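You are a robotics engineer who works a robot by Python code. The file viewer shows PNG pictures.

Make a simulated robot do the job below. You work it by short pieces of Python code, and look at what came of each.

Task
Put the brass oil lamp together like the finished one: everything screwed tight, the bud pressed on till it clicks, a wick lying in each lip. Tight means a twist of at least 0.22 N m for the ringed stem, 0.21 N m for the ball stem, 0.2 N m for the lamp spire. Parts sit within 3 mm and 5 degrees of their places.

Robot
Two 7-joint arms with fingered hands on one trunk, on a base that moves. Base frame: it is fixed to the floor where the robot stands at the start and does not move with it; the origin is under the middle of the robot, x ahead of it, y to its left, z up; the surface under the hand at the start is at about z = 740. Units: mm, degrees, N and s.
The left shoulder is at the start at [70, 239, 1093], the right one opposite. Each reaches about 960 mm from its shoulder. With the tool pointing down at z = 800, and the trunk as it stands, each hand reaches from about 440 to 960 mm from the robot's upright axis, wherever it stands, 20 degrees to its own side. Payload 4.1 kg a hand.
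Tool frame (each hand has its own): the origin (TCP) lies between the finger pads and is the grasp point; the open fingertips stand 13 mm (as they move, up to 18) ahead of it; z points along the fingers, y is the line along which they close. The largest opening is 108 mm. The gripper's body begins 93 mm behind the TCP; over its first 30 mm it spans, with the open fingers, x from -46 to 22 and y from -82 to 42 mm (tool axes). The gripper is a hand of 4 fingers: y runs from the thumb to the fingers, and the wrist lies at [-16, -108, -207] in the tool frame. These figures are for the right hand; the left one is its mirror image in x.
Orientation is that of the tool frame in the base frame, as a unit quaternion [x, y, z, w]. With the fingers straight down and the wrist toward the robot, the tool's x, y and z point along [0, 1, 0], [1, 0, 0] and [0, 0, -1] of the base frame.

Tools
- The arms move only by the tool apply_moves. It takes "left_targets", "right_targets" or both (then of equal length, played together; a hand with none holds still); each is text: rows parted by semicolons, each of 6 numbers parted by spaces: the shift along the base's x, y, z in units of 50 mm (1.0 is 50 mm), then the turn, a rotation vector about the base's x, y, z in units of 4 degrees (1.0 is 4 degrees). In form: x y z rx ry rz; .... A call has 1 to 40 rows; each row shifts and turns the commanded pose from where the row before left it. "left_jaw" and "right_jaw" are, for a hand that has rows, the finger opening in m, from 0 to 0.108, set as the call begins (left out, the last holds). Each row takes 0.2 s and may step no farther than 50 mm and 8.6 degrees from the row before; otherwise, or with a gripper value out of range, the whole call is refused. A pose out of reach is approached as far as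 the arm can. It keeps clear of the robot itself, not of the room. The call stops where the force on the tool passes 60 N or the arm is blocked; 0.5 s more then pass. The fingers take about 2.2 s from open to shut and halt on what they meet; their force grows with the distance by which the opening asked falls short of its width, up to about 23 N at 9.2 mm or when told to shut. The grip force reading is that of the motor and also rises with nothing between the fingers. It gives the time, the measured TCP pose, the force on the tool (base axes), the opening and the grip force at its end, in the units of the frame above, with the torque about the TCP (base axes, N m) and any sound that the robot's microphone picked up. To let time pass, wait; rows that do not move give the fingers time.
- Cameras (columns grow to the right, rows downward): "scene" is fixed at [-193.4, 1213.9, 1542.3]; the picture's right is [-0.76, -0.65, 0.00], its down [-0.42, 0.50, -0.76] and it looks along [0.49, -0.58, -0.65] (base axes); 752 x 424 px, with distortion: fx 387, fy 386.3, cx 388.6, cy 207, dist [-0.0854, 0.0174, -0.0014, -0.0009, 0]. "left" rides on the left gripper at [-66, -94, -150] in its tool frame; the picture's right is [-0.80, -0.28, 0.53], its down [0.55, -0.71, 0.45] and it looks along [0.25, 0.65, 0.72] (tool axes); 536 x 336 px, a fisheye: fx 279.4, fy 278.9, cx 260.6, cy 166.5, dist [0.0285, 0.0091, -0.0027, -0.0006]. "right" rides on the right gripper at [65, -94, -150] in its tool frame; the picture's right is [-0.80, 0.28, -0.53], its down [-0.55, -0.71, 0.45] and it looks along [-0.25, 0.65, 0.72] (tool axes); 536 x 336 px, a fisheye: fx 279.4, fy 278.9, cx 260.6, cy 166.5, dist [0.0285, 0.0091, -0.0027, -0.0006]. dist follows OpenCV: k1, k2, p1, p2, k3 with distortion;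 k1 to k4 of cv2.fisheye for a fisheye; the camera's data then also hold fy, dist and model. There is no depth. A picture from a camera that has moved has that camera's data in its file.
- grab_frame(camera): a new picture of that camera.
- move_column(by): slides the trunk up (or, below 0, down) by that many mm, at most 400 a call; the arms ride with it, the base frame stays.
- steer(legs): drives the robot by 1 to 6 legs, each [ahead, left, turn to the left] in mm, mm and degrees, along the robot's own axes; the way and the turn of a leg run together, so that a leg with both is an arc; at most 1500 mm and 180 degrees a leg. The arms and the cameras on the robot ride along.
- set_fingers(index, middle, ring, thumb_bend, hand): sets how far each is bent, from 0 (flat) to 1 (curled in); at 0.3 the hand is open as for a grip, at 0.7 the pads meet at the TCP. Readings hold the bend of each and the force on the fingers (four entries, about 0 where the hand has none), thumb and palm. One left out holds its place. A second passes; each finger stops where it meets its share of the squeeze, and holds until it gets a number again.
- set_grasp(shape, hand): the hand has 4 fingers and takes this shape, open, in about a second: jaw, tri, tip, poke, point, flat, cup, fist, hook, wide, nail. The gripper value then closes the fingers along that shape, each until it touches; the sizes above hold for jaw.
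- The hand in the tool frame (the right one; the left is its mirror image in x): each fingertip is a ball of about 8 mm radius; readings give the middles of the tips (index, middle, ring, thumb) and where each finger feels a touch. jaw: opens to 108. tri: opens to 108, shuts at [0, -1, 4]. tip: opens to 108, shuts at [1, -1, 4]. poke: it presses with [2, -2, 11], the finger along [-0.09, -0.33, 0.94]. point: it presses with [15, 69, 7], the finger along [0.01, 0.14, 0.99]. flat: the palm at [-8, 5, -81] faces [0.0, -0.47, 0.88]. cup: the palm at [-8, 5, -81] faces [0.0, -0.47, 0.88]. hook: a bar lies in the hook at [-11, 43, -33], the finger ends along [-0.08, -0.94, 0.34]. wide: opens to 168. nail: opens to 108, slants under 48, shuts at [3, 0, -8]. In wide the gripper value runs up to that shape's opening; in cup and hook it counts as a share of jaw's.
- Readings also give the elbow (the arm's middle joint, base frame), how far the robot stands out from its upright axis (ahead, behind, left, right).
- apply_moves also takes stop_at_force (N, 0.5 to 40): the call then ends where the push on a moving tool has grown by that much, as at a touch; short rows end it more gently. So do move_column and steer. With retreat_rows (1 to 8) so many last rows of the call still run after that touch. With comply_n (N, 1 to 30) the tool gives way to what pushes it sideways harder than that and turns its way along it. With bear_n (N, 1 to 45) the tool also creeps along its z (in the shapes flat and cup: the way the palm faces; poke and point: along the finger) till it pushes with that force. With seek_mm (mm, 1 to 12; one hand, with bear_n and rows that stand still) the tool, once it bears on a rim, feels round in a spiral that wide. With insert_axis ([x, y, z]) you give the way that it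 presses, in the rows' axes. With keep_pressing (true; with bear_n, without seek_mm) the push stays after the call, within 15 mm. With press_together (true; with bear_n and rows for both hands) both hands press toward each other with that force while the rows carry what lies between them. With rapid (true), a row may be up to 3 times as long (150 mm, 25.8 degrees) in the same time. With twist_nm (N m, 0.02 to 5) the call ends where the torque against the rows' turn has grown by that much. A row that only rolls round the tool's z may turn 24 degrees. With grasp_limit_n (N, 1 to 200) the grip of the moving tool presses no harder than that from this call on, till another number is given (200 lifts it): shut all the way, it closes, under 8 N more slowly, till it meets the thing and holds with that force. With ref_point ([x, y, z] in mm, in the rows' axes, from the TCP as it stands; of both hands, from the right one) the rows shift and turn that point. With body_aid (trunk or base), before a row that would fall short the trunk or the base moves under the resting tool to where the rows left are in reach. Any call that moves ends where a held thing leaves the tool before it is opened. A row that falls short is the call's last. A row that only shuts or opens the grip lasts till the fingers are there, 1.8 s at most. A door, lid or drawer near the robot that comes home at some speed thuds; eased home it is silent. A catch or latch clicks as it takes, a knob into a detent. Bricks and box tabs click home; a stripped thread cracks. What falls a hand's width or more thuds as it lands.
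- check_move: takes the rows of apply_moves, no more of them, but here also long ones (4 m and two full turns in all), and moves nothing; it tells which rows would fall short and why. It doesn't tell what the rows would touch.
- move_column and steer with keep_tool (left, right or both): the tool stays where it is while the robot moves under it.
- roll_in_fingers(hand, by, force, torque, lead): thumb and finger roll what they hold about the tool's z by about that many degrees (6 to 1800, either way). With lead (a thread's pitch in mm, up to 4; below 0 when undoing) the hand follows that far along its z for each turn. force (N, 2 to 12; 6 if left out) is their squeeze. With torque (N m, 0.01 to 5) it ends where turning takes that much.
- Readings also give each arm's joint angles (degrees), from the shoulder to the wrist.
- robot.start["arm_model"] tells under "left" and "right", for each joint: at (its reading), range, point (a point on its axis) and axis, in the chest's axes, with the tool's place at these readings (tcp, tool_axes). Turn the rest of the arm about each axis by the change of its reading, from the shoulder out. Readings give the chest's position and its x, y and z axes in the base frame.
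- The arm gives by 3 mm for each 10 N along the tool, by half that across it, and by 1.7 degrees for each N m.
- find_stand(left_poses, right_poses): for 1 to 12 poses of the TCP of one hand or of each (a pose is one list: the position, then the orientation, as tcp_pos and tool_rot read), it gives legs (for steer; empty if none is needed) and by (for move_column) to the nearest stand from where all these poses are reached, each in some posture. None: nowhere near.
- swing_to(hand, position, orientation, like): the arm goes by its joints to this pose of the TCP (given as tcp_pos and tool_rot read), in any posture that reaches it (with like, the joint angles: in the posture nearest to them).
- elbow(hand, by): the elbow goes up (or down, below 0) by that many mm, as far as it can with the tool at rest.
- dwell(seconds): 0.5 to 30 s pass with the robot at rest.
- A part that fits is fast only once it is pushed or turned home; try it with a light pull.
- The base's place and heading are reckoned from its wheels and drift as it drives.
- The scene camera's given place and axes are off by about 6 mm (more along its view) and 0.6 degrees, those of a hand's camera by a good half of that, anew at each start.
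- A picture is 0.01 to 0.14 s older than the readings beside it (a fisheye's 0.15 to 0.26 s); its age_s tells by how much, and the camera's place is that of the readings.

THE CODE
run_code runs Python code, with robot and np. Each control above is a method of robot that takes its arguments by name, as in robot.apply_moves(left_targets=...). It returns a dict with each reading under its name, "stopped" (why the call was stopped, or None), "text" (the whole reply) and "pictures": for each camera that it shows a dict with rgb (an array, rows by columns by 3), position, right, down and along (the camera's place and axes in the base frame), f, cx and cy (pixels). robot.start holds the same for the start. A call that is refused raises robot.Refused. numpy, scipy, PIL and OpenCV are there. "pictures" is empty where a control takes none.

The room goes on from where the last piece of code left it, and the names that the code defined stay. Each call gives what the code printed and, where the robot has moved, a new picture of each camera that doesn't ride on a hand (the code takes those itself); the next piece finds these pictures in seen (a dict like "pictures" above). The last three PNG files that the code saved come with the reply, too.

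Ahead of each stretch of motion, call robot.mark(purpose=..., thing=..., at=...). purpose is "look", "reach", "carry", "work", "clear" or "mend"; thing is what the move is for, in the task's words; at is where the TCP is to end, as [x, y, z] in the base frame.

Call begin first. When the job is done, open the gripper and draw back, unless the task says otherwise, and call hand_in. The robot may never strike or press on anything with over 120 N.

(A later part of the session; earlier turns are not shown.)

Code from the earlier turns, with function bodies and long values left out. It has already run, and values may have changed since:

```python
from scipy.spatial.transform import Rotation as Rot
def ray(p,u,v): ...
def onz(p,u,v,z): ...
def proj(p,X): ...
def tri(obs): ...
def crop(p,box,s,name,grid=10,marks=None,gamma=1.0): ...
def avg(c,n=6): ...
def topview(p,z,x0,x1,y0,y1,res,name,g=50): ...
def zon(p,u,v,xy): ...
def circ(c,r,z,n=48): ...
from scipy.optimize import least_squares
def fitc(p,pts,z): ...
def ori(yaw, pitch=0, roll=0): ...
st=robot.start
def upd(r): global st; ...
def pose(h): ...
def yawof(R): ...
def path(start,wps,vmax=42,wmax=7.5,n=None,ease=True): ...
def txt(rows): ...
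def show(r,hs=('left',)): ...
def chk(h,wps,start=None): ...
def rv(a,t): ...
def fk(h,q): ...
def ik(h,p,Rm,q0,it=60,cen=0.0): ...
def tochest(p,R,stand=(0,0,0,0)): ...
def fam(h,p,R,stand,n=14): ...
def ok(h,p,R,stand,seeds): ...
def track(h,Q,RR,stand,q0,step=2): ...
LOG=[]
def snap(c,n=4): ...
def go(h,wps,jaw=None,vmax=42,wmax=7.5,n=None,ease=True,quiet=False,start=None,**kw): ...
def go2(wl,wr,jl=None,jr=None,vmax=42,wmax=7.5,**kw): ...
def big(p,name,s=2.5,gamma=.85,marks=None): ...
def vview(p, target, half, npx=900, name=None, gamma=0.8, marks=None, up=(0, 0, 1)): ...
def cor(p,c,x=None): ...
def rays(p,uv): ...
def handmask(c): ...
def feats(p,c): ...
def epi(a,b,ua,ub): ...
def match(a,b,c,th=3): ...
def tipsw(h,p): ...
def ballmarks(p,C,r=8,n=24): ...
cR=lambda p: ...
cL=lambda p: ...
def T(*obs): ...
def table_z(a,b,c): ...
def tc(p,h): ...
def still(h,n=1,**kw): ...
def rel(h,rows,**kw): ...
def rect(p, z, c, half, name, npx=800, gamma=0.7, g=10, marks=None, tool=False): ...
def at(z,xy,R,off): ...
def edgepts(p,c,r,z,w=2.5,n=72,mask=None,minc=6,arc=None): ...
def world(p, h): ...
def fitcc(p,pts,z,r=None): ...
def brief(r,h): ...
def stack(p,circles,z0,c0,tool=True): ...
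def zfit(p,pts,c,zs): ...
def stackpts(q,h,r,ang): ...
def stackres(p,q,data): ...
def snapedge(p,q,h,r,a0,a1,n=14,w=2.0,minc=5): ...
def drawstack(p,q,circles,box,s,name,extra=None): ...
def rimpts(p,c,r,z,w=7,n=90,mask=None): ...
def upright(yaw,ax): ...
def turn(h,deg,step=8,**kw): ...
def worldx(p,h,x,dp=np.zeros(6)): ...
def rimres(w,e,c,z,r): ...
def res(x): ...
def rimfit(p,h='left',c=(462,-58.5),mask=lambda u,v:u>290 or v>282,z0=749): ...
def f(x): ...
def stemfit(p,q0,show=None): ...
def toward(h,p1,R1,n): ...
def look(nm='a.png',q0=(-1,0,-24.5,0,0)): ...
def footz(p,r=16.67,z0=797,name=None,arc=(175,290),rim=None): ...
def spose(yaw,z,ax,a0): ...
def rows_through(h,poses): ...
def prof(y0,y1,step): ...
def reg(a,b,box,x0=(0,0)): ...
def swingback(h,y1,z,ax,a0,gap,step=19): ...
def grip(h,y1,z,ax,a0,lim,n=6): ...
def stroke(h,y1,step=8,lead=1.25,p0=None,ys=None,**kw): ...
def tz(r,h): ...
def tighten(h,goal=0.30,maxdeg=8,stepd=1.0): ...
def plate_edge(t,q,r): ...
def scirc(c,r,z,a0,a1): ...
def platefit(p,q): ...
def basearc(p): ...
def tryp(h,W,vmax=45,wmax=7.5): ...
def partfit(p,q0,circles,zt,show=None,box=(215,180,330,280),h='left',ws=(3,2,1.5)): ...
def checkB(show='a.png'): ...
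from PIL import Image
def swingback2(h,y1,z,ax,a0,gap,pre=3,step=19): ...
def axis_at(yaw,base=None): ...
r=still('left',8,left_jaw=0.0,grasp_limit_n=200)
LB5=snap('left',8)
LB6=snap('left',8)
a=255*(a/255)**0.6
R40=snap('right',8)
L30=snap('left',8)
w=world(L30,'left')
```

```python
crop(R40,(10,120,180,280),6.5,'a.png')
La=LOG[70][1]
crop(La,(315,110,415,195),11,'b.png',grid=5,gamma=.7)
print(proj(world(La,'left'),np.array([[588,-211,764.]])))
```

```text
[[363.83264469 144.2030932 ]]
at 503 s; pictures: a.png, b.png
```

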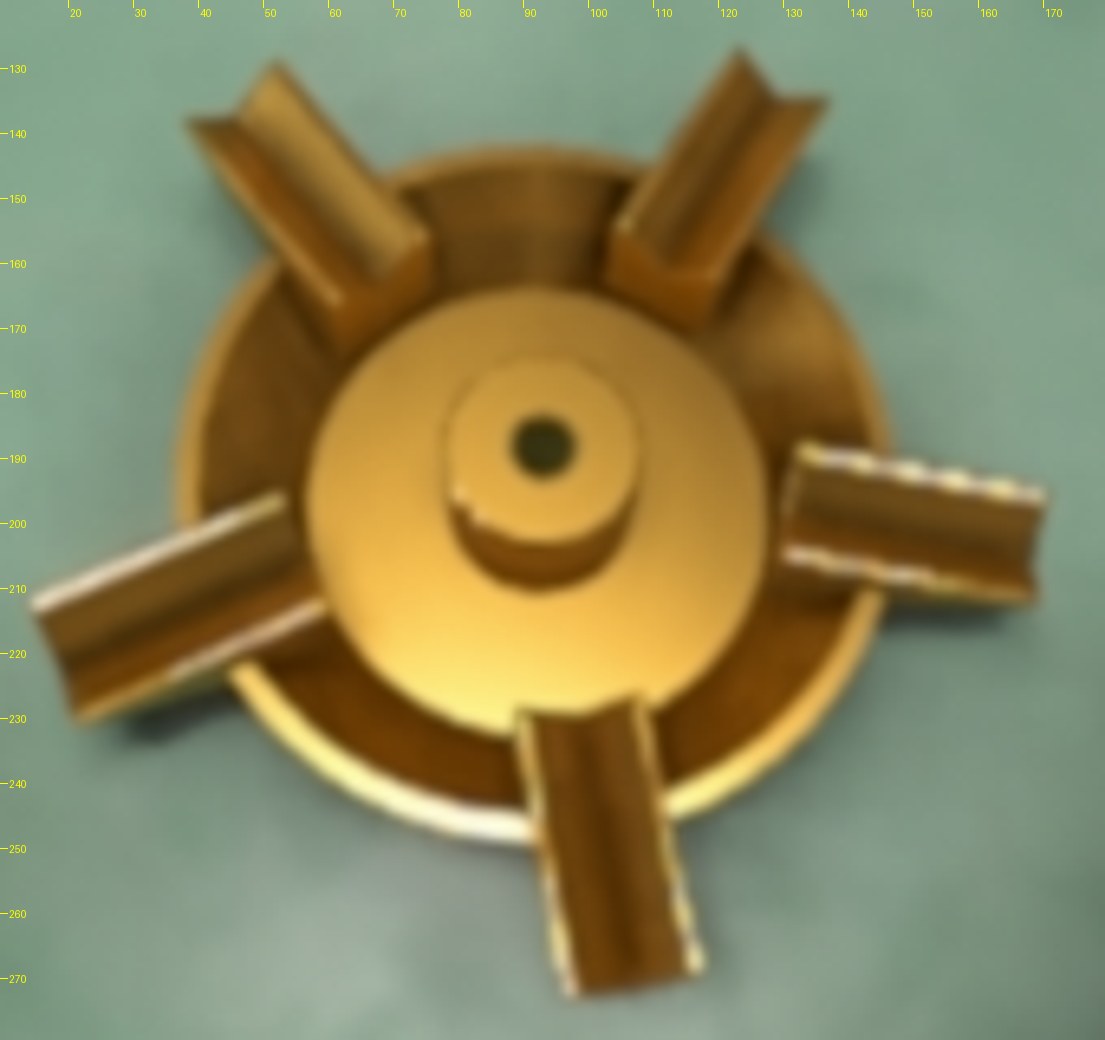

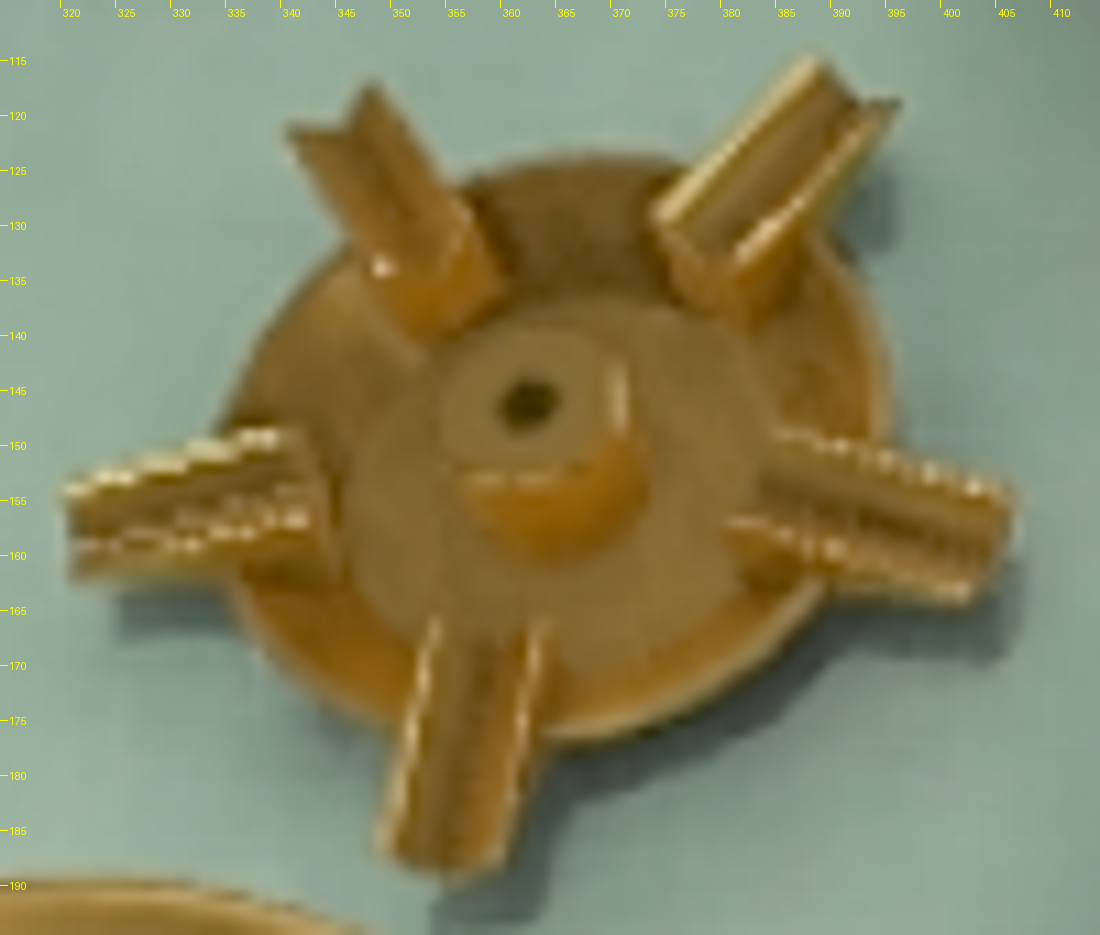

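```python
obsR=dict(o=[(38,138.5),(52,129),(123,127.5),(137,135),(170.5,195.5),(169,212),(117.5,269),(97,272.5),(21,230.5),(14,212.5)],
 i=[(61,166),(75,156),(105,154.5),(119.5,162.5),(132,188.5),(130,204.5),(108.5,226),(89.5,228.5),(60,212.5),(53,195.5)],vo=[(46,137.5),(128.5,134.5)],vi=[(68,163),(112,161.5)],h=[(93.1,188.2)])
obsL=dict(o=[(340.5,121.3),(348.5,117),(388.5,114.5),(396.5,119),(407,154),(402.5,164),(360,187.5),(348.8,186),(320,154)],
 i=[(349,134),(357,128.5),(374,129),(381.5,133.7),(385,148.7),(380.5,157),(363.5,166),(354,165.5),(343,156.8),(340.5,149)],vo=[(346,121.5),(392,118.8)],vi=[],h=[(362.6,146.2)])
def bowlpts(g,phi):
    ro,zo,wo,ri,zi,dv=g; out={k:[] for k in ('o','i','vo','vi')}
    for k in range(5):
        a=np.radians(phi+72*k); u=np.array([np.cos(a),np.sin(a),0]); v=np.array([-np.sin(a),np.cos(a),0]); Z=np.array([0,0,1.])
        for s in(-1,1): out['o'].append(ro*u+s*wo*v+zo*Z); out['i'].append(ri*u+s*wo*v+zi*Z)
        out['vo'].append(ro*u+(zo-dv)*Z); out['vi'].append(ri*u+(zi-dv)*Z)
    out={k:np.array(v) for k,v in out.items()}; out['h']=np.zeros((1,3)); return out
def matchres(cam,M,obs,c,Rm=None):
    res=[]
    for k,v in obs.items():
        if not len(v): continue
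        uv=proj(cam,c+(M[k] if Rm is None else Rm.apply(M[k])))
        for o in v:
            d=uv-np.array(o); res+=list(d[np.argmin((d**2).sum(1))])
    return res
wR,wL=world(R40,'right'),world(La,'left')
best=None
for ph in range(0,72,12):
    f=lambda x:np.array(matchres(wR,bowlpts(x[6:12],x[12]),obsR,x[0:3])+matchres(wL,bowlpts(x[6:12],x[13]),obsL,x[3:6])+[(x[2]-x[5])/1.0,(x[0]-x[3])/3,(x[1]-x[4])/3])
    s=least_squares(f,[588,-211,764,588,-211,764,75,2,8,35,-3,6,ph,ph],loss='soft_l1',f_scale=.6)
    if best is None or s.cost<best.cost: best=s
x=best.x; print(x.round(1),best.cost,np.abs(best.fun).mean())
gB=x[6:12].copy(); phiB=x[12]; cBR=x[0:3].copy(); cBL=x[3:6].copy()
t=np.linspace(0,2*np.pi,40,endpoint=False)
def circ(c,r,dz=0): return c+np.stack([r*np.cos(t),r*np.sin(t),t*0+dz],1)
M=bowlpts(gB,phiB); mk=np.concatenate([proj(wR,cBR+v) for v in M.values()]+[proj(wR,circ(cBR,12.5)),proj(wR,circ(cBR,12.5,-19)),proj(wR,circ(cBR,31.5,-19)),proj(wR,circ(cBR,48,-7))])
crop(R40,(10,120,180,280),6.5,'a.png',marks=mk)
M=bowlpts(gB,x[13]); mk=np.concatenate([proj(wL,cBL+v) for v in M.values()]+[proj(wL,circ(cBL,12.5)),proj(wL,circ(cBL,12.5,-19)),proj(wL,circ(cBL,31.5,-19)),proj(wL,circ(cBL,48,-7))])
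crop(La,(315,110,415,195),11,'b.png',grid=5,gamma=.7,marks=mk)
```

```text
[ 5.841e+02 -2.134e+02  7.688e+02  5.839e+02 -2.057e+02  7.685e+02
  6.880e+01 -6.000e-01  7.900e+00  3.390e+01 -5.000e-01  5.800e+00
  5.260e+01  5.360e+01] 6.837564741428147 0.3066022812301843
at 503 s; pictures: a.png, b.png
```

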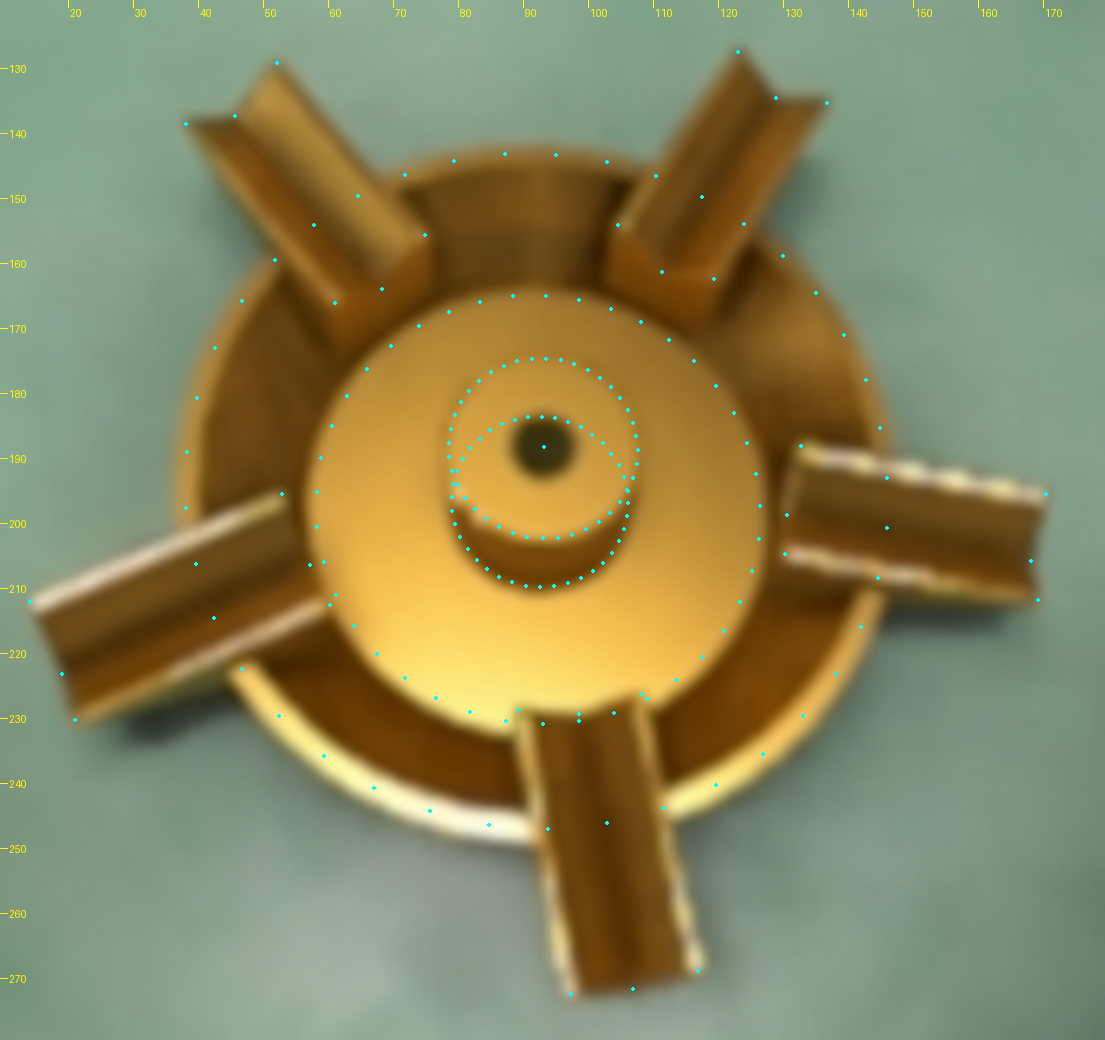

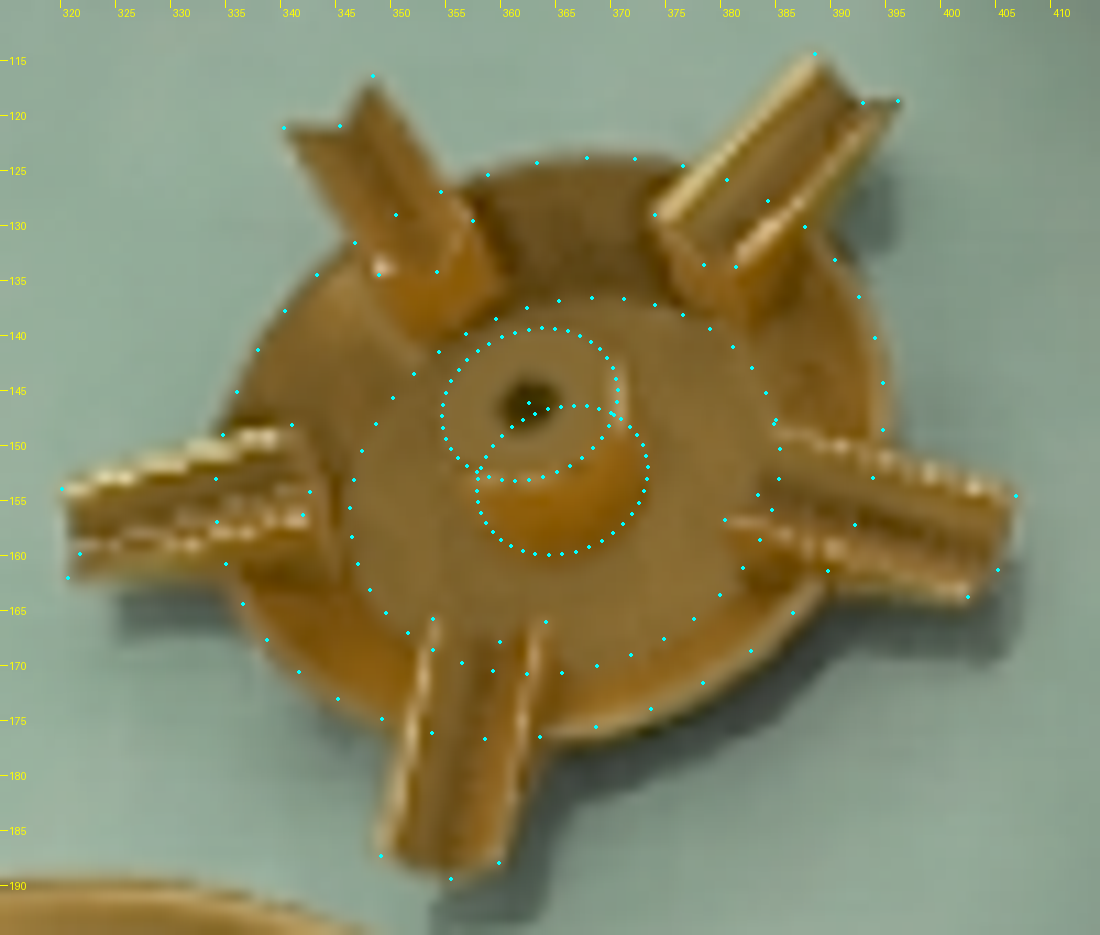

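```python
gB=np.array([70.0,-0.5,8.0,34.5,-0.5,5.9])
axT=[0.01,-0.045,1]
pl,Rl=pose('left')
WL=[(np.r_[pl[:2],975],upright(-40,axT)),(np.array([466,-50,1015.]),upright(-32,axT)),(np.array([482,20,1060.]),ori(-25)),(np.array([495,150,1140.]),ori(-12)),(np.array([480,380,1170.]),ori(-16)),(np.array([390,640,1165.]),ori(-10)),(np.array([250,830,1010.]),ori(8)),(np.array([200,885,860.]),upright(20,axT))]
print(tryp('left',WL,45))
for yy in (0,10,20,30):
    W=WL[:-1]+[(np.array([200,885,860.]),upright(yy,axT)),(np.array([200,885,778.]),upright(yy,axT))]
    print(yy,tryp('left',W,48))
WR=[(np.array([575,-240,835.]),upright(-21,axT)),(np.array([586.5,-211.5,790.]),upright(-19.4,axT)),(np.array([586.5,-211.5,760.]),upright(-19.4,axT))]
print(tryp('right',WR))
```

```text
34 rows: every row is in reach
0 34 rows: every row is in reach
10 34 rows: every row is in reach
20 34 rows: every row is in reach
30 34 rows: every row is in reach
6 rows: every row is in reach
at 503 s; pictures: scene
```

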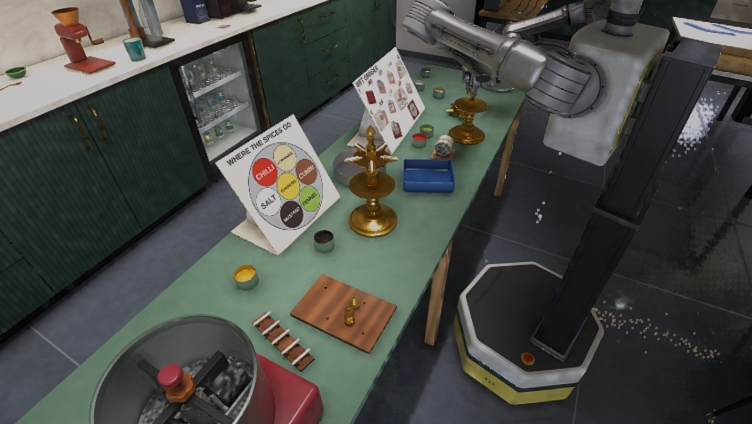

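```python
def go2d(wl,wr,dl=0,dr=0,jl=None,jr=None,vl=45,vr=25,wmax=7.5,**kw):
    a=np.r_[np.zeros((dl,6)),path(pose('left'),wl,vl,wmax)[0]]; b=np.r_[np.zeros((dr,6)),path(pose('right'),wr,vr,wmax)[0]]
    n=max(len(a),len(b)); a=np.r_[a,np.zeros((n-len(a),6))]; b=np.r_[b,np.zeros((n-len(b),6))]
    d=dict(left_targets=txt(a),right_targets=txt(b))
    if jl is not None: d['left_jaw']=jl
    if jr is not None: d['right_jaw']=jr
    r=upd(robot.apply_moves(**d,**kw)); brief(r,'left'); brief(r,'right'); return r
robot.mark(purpose='clear',thing='ball stem',at=[466,-50,1015])
r=still('left',4,left_jaw=0.052); brief(r,'left')
r=go('left',WL[:2],vmax=25,quiet=True); brief(r,'left')
L31=snap('left',8)
robot.mark(purpose='reach',thing='bowl',at=[586.5,-211.5,790])
r=upd(robot.set_grasp(shape='tri',hand='right'))
W=WL[2:-1]+[(np.array([200,885,850.]),upright(15,axT))]
print(tryp('left',W,45))
r=go2d(W,WR[:2],dr=8,jl=0.045,jr=0.036,vr=14)
R41=snap('right',8); L32=snap('left',8)
crop(R41,(170,170,370,330),5,'a.png'); crop(L32,(200,150,400,310),5,'b.png')
print(r['right_fingertips'],r['left_joint angles'])
```

```text
t 505.5 [464.0, -56.4, 929.2] yaw -46.2 F [-0.4, 0.5, -0.7] mean [0.75, 0.13, 0.04] T [-0.01, 0.0, 0.0] gap 52.4 grip 0.0 touch None  []
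t 506.9 [466.4, -51.7, 1016.5] yaw -33.0 F [0.2, 0.5, -0.9] mean None T [-0.01, 0.0, -0.01] gap 52.4 grip 0.1 touch None  []
32 rows: every row is in reach
t 516.4 [200.4, 885.2, 846.4] yaw 15.1 F [0.7, 0.2, 0.1] mean None T [0.05, -0.01, -0.02] gap 44.1 grip 0.0 touch None  []
t 516.4 [585.1, -209.8, 791.7] yaw -19.6 F [0.9, 0.6, -0.4] mean None T [-0.01, -0.03, -0.01] gap 37.6 grip 0.1 touch None  []
[[9.5, 26.0, 4.6], [-10.2, 25.7, 3.6], [-27.1, -7.8, -60.5], [-2.6, -25.8, 2.6]] [-29.0, 35.3, 50.1, 115.8, 58.7, -75.5, -11.1]
at 516 s; pictures: scene, a.png, b.png
```

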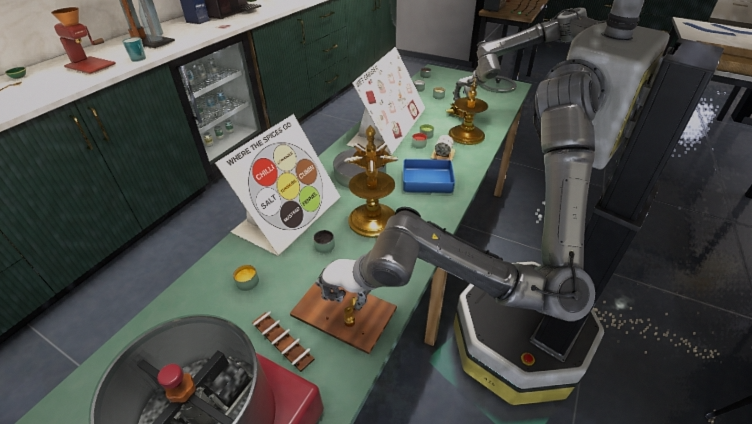

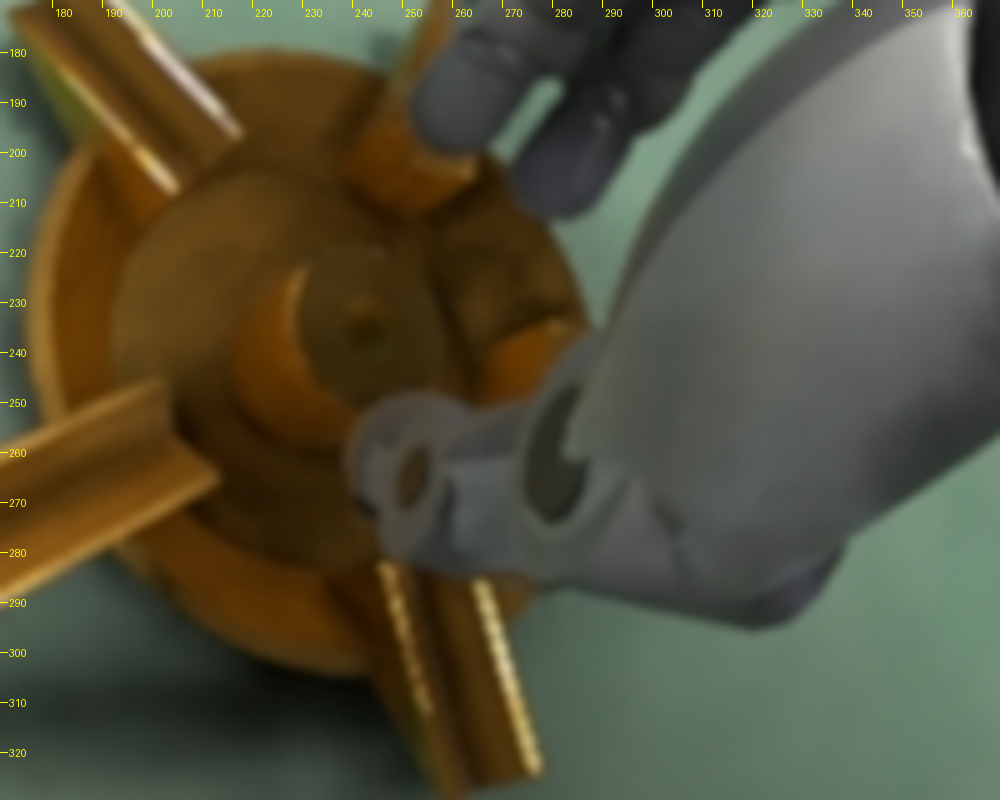

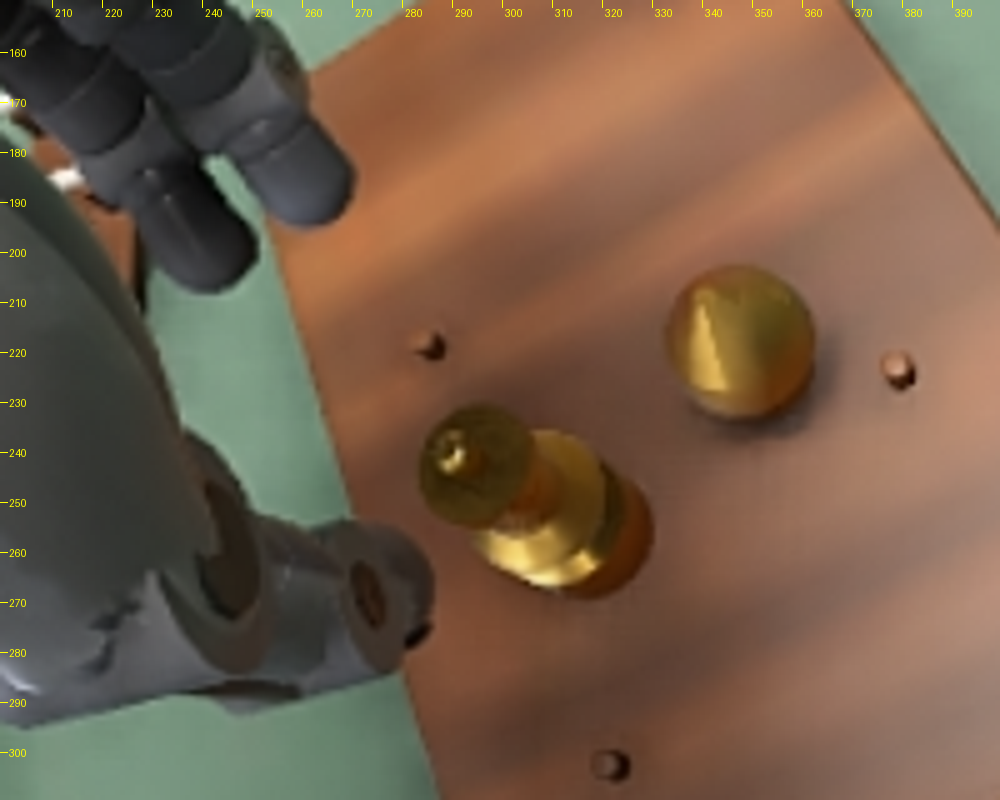

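```python
ft=np.array(st['right_fingertips']); tR=tc(R41,'right'); wR=world(R41,'right')
obs=dict(i=[(217.5,197),(205,208),(202,245.5),(213.5,265),(246.3,282),(265.5,285.5),(264.5,204),(282,234)],o=[(277,324.5)],h=[(242.3,234.3)])
def bowlfit(cam,obs,x0,zfix=None,tilt=False):
    def f(x):
        Rm=Rot.from_rotvec([x[4],x[5],0]) if tilt else None
        return np.array(matchres(cam,bowlpts(gB,x[3]),obs,x[:3],Rm)+([(x[2]-zfix)/.3] if zfix else []))
    s=least_squares(f,x0,loss='soft_l1',f_scale=.6); return s.x,np.abs(s.fun).mean()
x,e=bowlfit(wR,obs,[586,-211,764,52.6]); print(x.round(1),e)
x2,e=bowlfit(wR,obs,[586,-211,764,52.6],zfix=764); print(x2.round(1),e)
c=x[:3]; print('tool',R41['R'].inv().apply(c-R41['tcp']).round(1),R41['R'].inv().apply(x2[:3]-R41['tcp']).round(1))
M=bowlpts(gB,x[3]); mk=np.concatenate([proj(wR,c+v) for v in M.values()]+[proj(wR,circ(c,12.7)),proj(wR,circ(c,12.7,-20)),proj(wR,circ(c,32.5,-20)),proj(wR,circ(c,49.3,-7)),ballmarks(tR,ft[[0,1,3]])])
crop(R41,(150,150,330,336),6,'a.png',marks=mk,gamma=.7)
tL=tc(L32,'left'); crop(L32,(200,150,400,310),5,'b.png',marks=ballmarks(tL,np.array(st['left_fingertips'])[[0,1,3]]))
```

```text
[ 584.1 -213.   767.3   52.5] 1.0469782300029222
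[ 585.2 -214.6  764.1   52.6] 1.0942165484798398
tool [-3.  -1.  24.4] [-4.   0.3 27.7]
at 516 s; pictures: a.png, b.png
```

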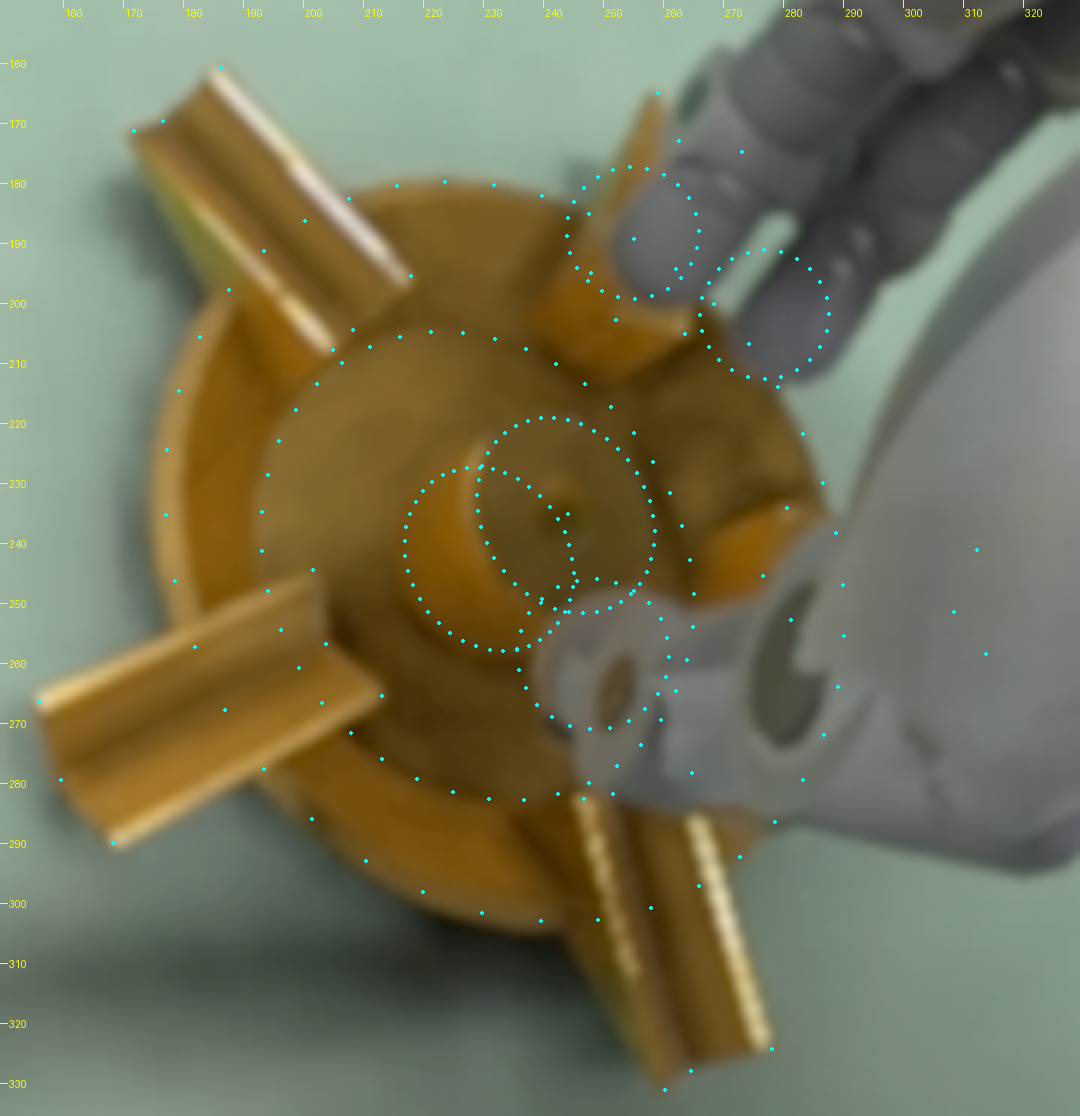

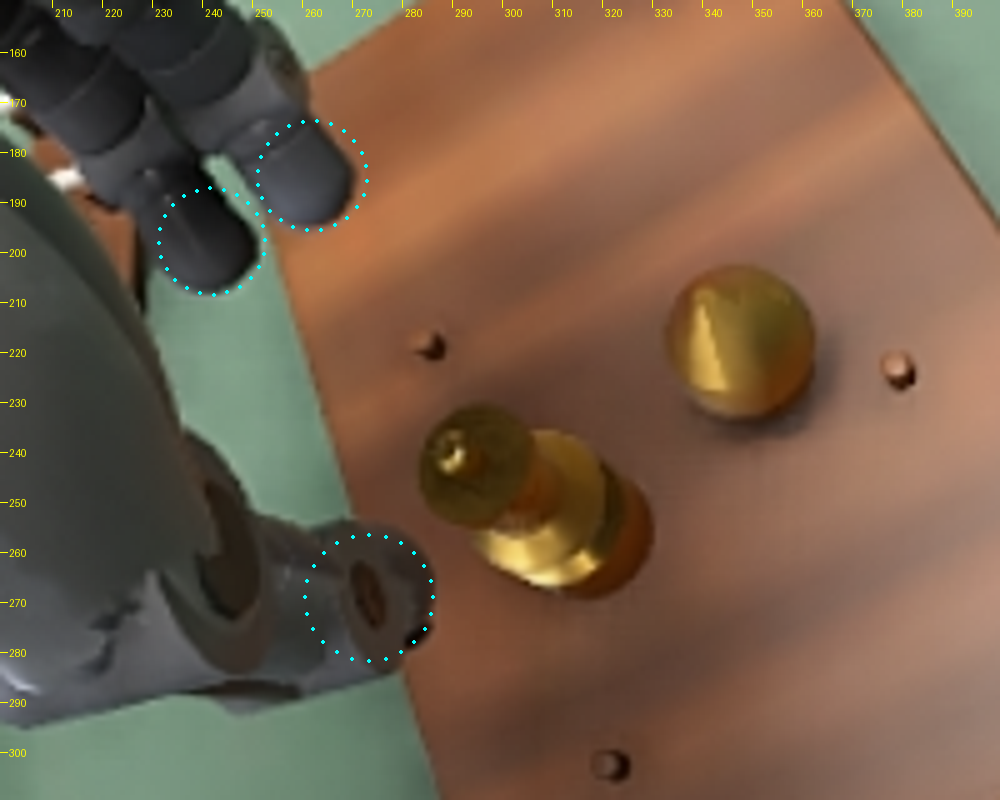

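```python
robot.mark(purpose='reach',thing='bowl',at=[585.5,-210.5,760.5])
p,R=pose('right')
r=go('right',[(np.array([585.7,-210.6,760.5]),upright(-19.4,axT))],jaw=0.034,vmax=7,quiet=True,stop_at_force=4); brief(r,'right')
R42=snap('right',8); crop(R42,(150,130,350,336),5,'a.png',gamma=.7)
```

```text
t 518.7 [586.2, -212.7, 763.2] yaw -19.2 F [0.3, 0.4, 2.5] mean None T [-0.03, -0.08, -0.01] gap 34.2 grip 0.1 touch [None, [-6.8, 38.5, 0.0], None, None] stopped in row 7 (right hand): the force on the tool changed by as much as was asked; the commanded pose now lies on the row's line, as far along as the tool got []
at 519 s; pictures: scene, a.png
```

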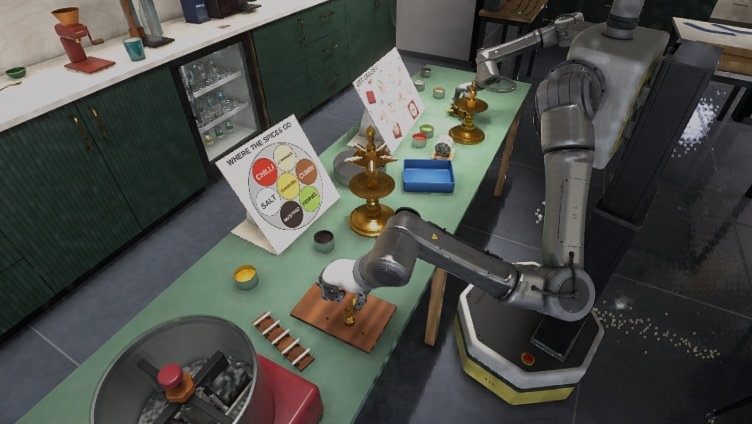

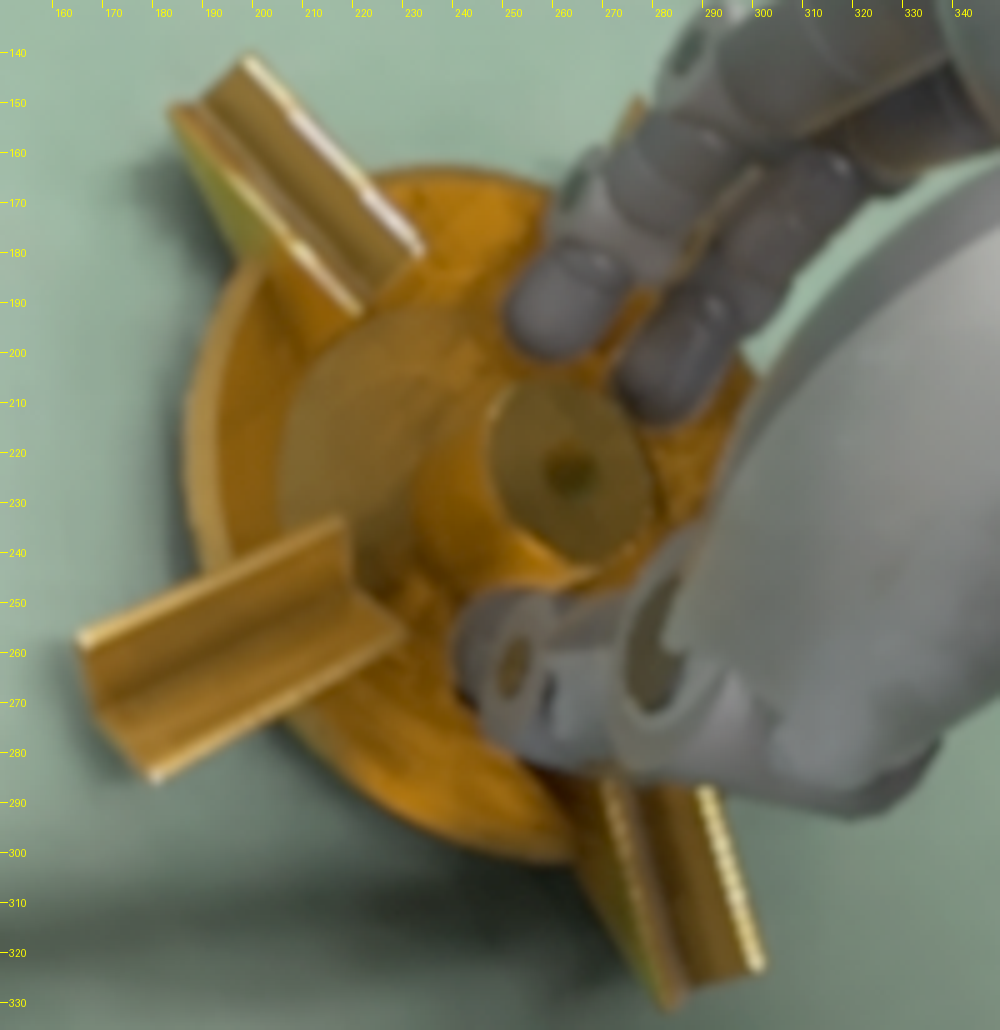

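```python
r=rel('right',[(0,0.4,0),(0,0.4,-1.3),(0,0,-1.4)],right_jaw=0.028); brief(r,'right')
r=still('right',9,right_jaw=0.0,grasp_limit_n=20); brief(r,'right'); print(r['right_finger forces'],r['right_fingertips'])
robot.mark(purpose='carry',thing='bowl',at=[459.5,-60.5,972])
r=rel('right',[(0,0,1.5),(0,0,3),(0,0,5),(0,0,7),(0,0,5),(0,0,0),(0,0,0)]); brief(r,'right'); print(r['right_finger forces'])
R43=snap('right',8); crop(R43,(150,130,350,336),5,'a.png',gamma=.7)
```

```text
t 520.0 [584.5, -211.1, 763.2] yaw -19.4 F [-3.5, -0.2, 5.8] mean None T [-0.14, -0.17, -0.1] gap 24.4 grip 0.0 touch [[7.7, 14.0, 4.1], [-4.6, 37.0, -0.2], None, None]  []
t 523.0 [587.1, -210.2, 758.8] yaw -19.2 F [0.1, -0.8, 2.1] mean [-0.12, -0.59, 2.42] T [-0.04, -0.06, -0.03] gap 19.1 grip 13.6 touch [[8.4, 14.6, 5.1], [-6.7, 10.8, 3.7], None, [2.0, -9.2, 3.4]]  []
[6.3, 7.4, 0.0, 0.0, 11.0, 0.0] [[8.9, 20.2, 3.5], [-9.8, 16.1, 3.2], [-26.2, -4.6, -70.7], [0.1, -15.2, 2.4]]
t 524.9 [586.2, -208.2, 779.9] yaw -19.2 F [-0.6, -0.9, -2.4] mean [-0.16, -0.04, -2.85] T [0.0, 0.01, -0.05] gap 18.5 grip 19.4 touch [[9.2, 13.2, 4.5], [-7.3, 10.8, 2.9], None, [1.0, -10.1, 3.0]]  []
[8.5, 8.2, 0.1, 0.0, 15.5, 0.0]
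at 525 s; pictures: scene, a.png
```

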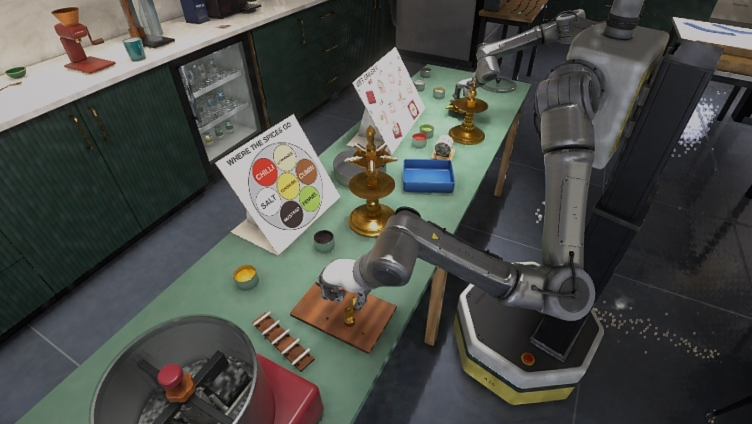

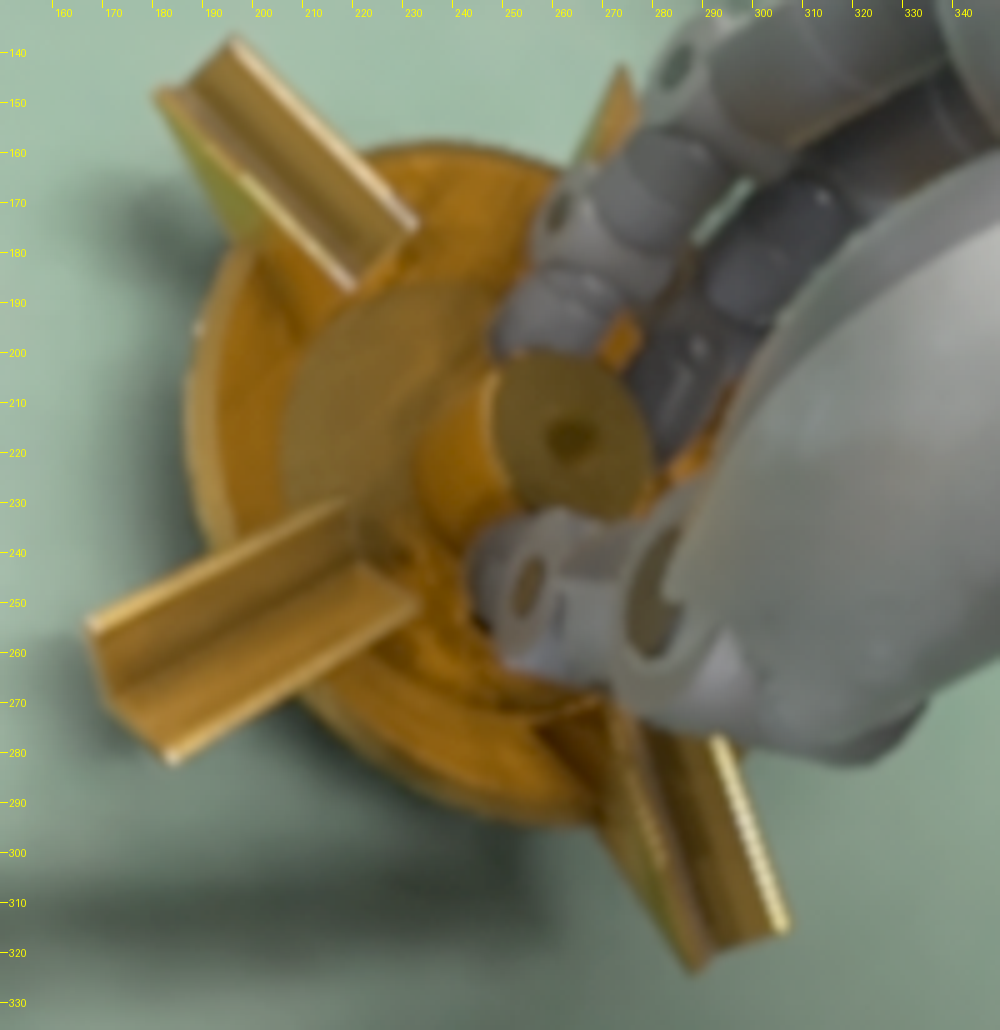

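```python
o42=dict(o=[(199,140.5),(183,151.5),(165.5,257.5),(180.5,285.3),(301.7,323.5),(283.5,332),(277,149)],i=[(234.5,180.5),(222,192.5),(218,233),(231.5,256)],vi=[(220,248)],h=[(263.7,224)])
o43=dict(o=[(196.3,136.5),(180.5,148.5),(167.5,254.5),(184,282),(306.5,315.5),(288,324),(274,142.5)],i=[(233,175),(220.5,187.5),(218,229.5),(234,250)],vi=[(221.5,242)],h=[(263.8,216.8)])
for P_,o in ((R42,o42),(R43,o43)):
    w=world(P_,'right'); x,e=bowlfit(w,o,np.r_[P_['tcp']+[0,-2,3],52.6,0,0],tilt=True)
    up=Rot.from_rotvec([x[4],x[5],0]).apply([0,0,1.]); Ri=P_['R'].inv()
    print(x[:4].round(1),'lean',np.degrees(up[:2]).round(1),e.round(2),'tool c',Ri.apply(x[:3]-P_['tcp']).round(1),'tool axis',Ri.apply(-up).round(3))
xB43=x.copy()
```

```text
[ 584.2 -214.5  766.7   52.7] lean [ 0.1 -0.6] 0.37 tool c [-2.4 -1.2 -3.5] tool axis [ 0.02  -0.048  0.999]
[ 588.3 -209.2  785.    55.1] lean [0.7 0.4] 0.47 tool c [-0.3  2.5 -5. ] tool axis [ 0.002 -0.05   0.999]
at 525 s; pictures: none, as the robot has not moved
```

```python
axW=[0.002,-0.05,1]
RW=upright(-21.5,axW)
W=[(np.array([582,-203,860.]),upright(-20,axW)),(np.array([570,-190,945.]),upright(-21,axW)),(np.array([542,-157,1003.]),RW),(np.array([506,-116,1014.]),RW)]
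print(tryp('right',W,25))
r=go('right',W,vmax=25,quiet=True); brief(r,'right')
R44=snap('right',10); crop(R44,(60,130,350,336),4,'a.png',gamma=.7)
```

```text
15 rows: every row is in reach
t 528.4 [506.6, -117.9, 1015.8] yaw -21.5 F [-0.7, -0.2, -3.3] mean None T [-0.01, -0.02, 0.0] gap 18.1 grip 20.0 touch [[8.1, 14.6, 4.0], [-7.1, 11.5, 2.7], None, [1.0, -8.8, 3.2]]  []
at 528 s; pictures: scene, a.png
```

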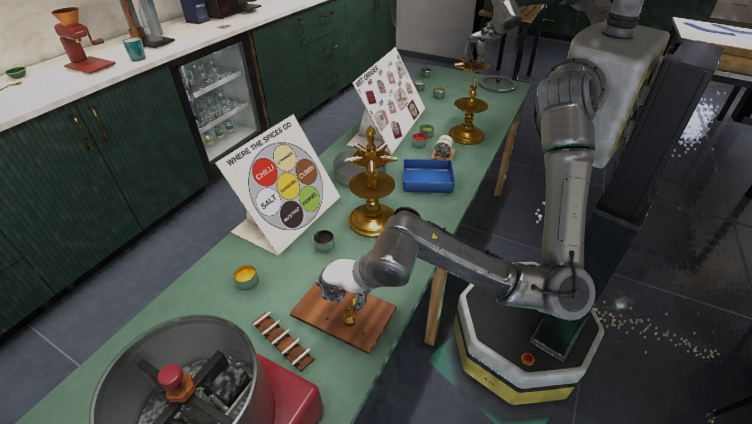

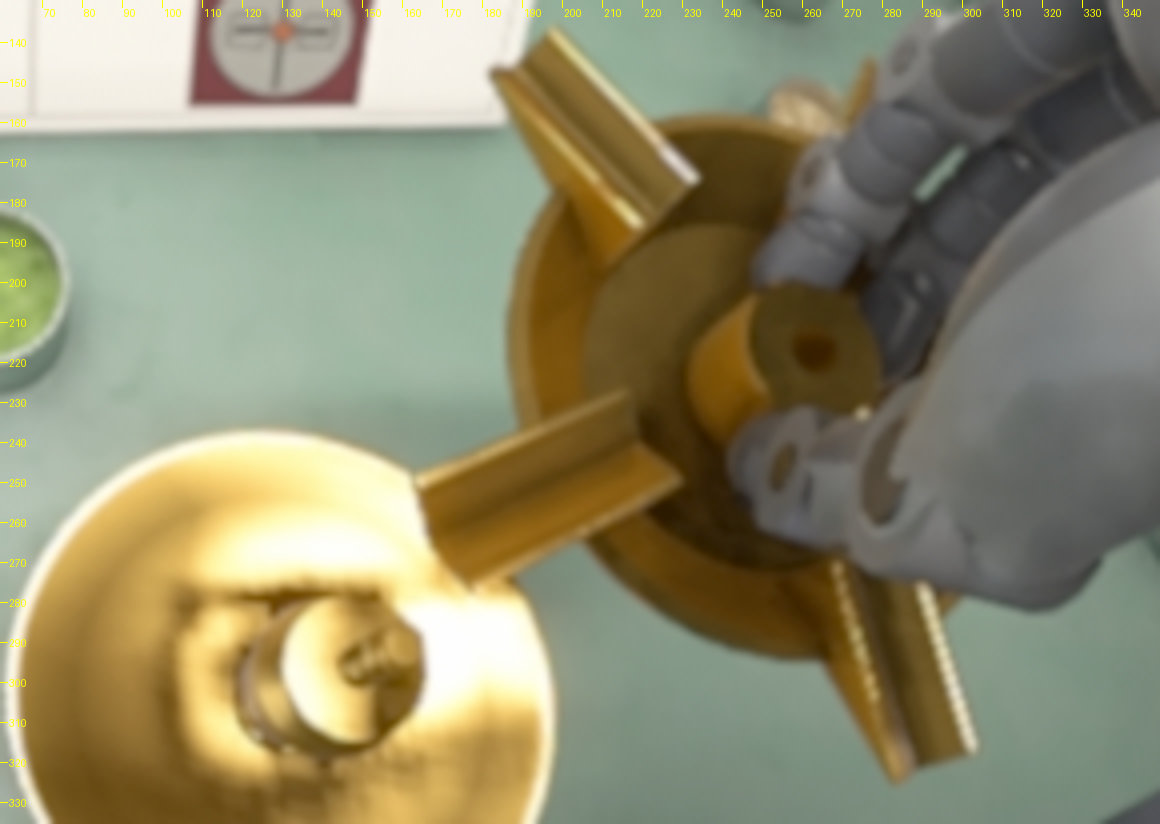

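```python
w=world(R44,'right')
er=rimpts(w,(459,-60),66,879,mask=lambda u,v:not(u>155 and v<280)); rf=fitcc(w,er,879); print(rf); rimR44=rf[0]
c=np.r_[rf[0][:2],0]
mk=np.concatenate([proj(w,circ(c,13.3,953.5)),proj(w,circ(c,16.4,925.5))[::2],proj(w,circ(c,3.7,986))[::3]])
crop(R44,(110,270,180,330),14,'a.png',grid=5,marks=mk,gamma=1.2)
crop(R44,(150,125,320,335),5.5,'b.png',gamma=.7)
```

```text
(array([459.  , -60.66,  62.88]), np.float64(0.1), 28)
at 528 s; pictures: a.png, b.png
```

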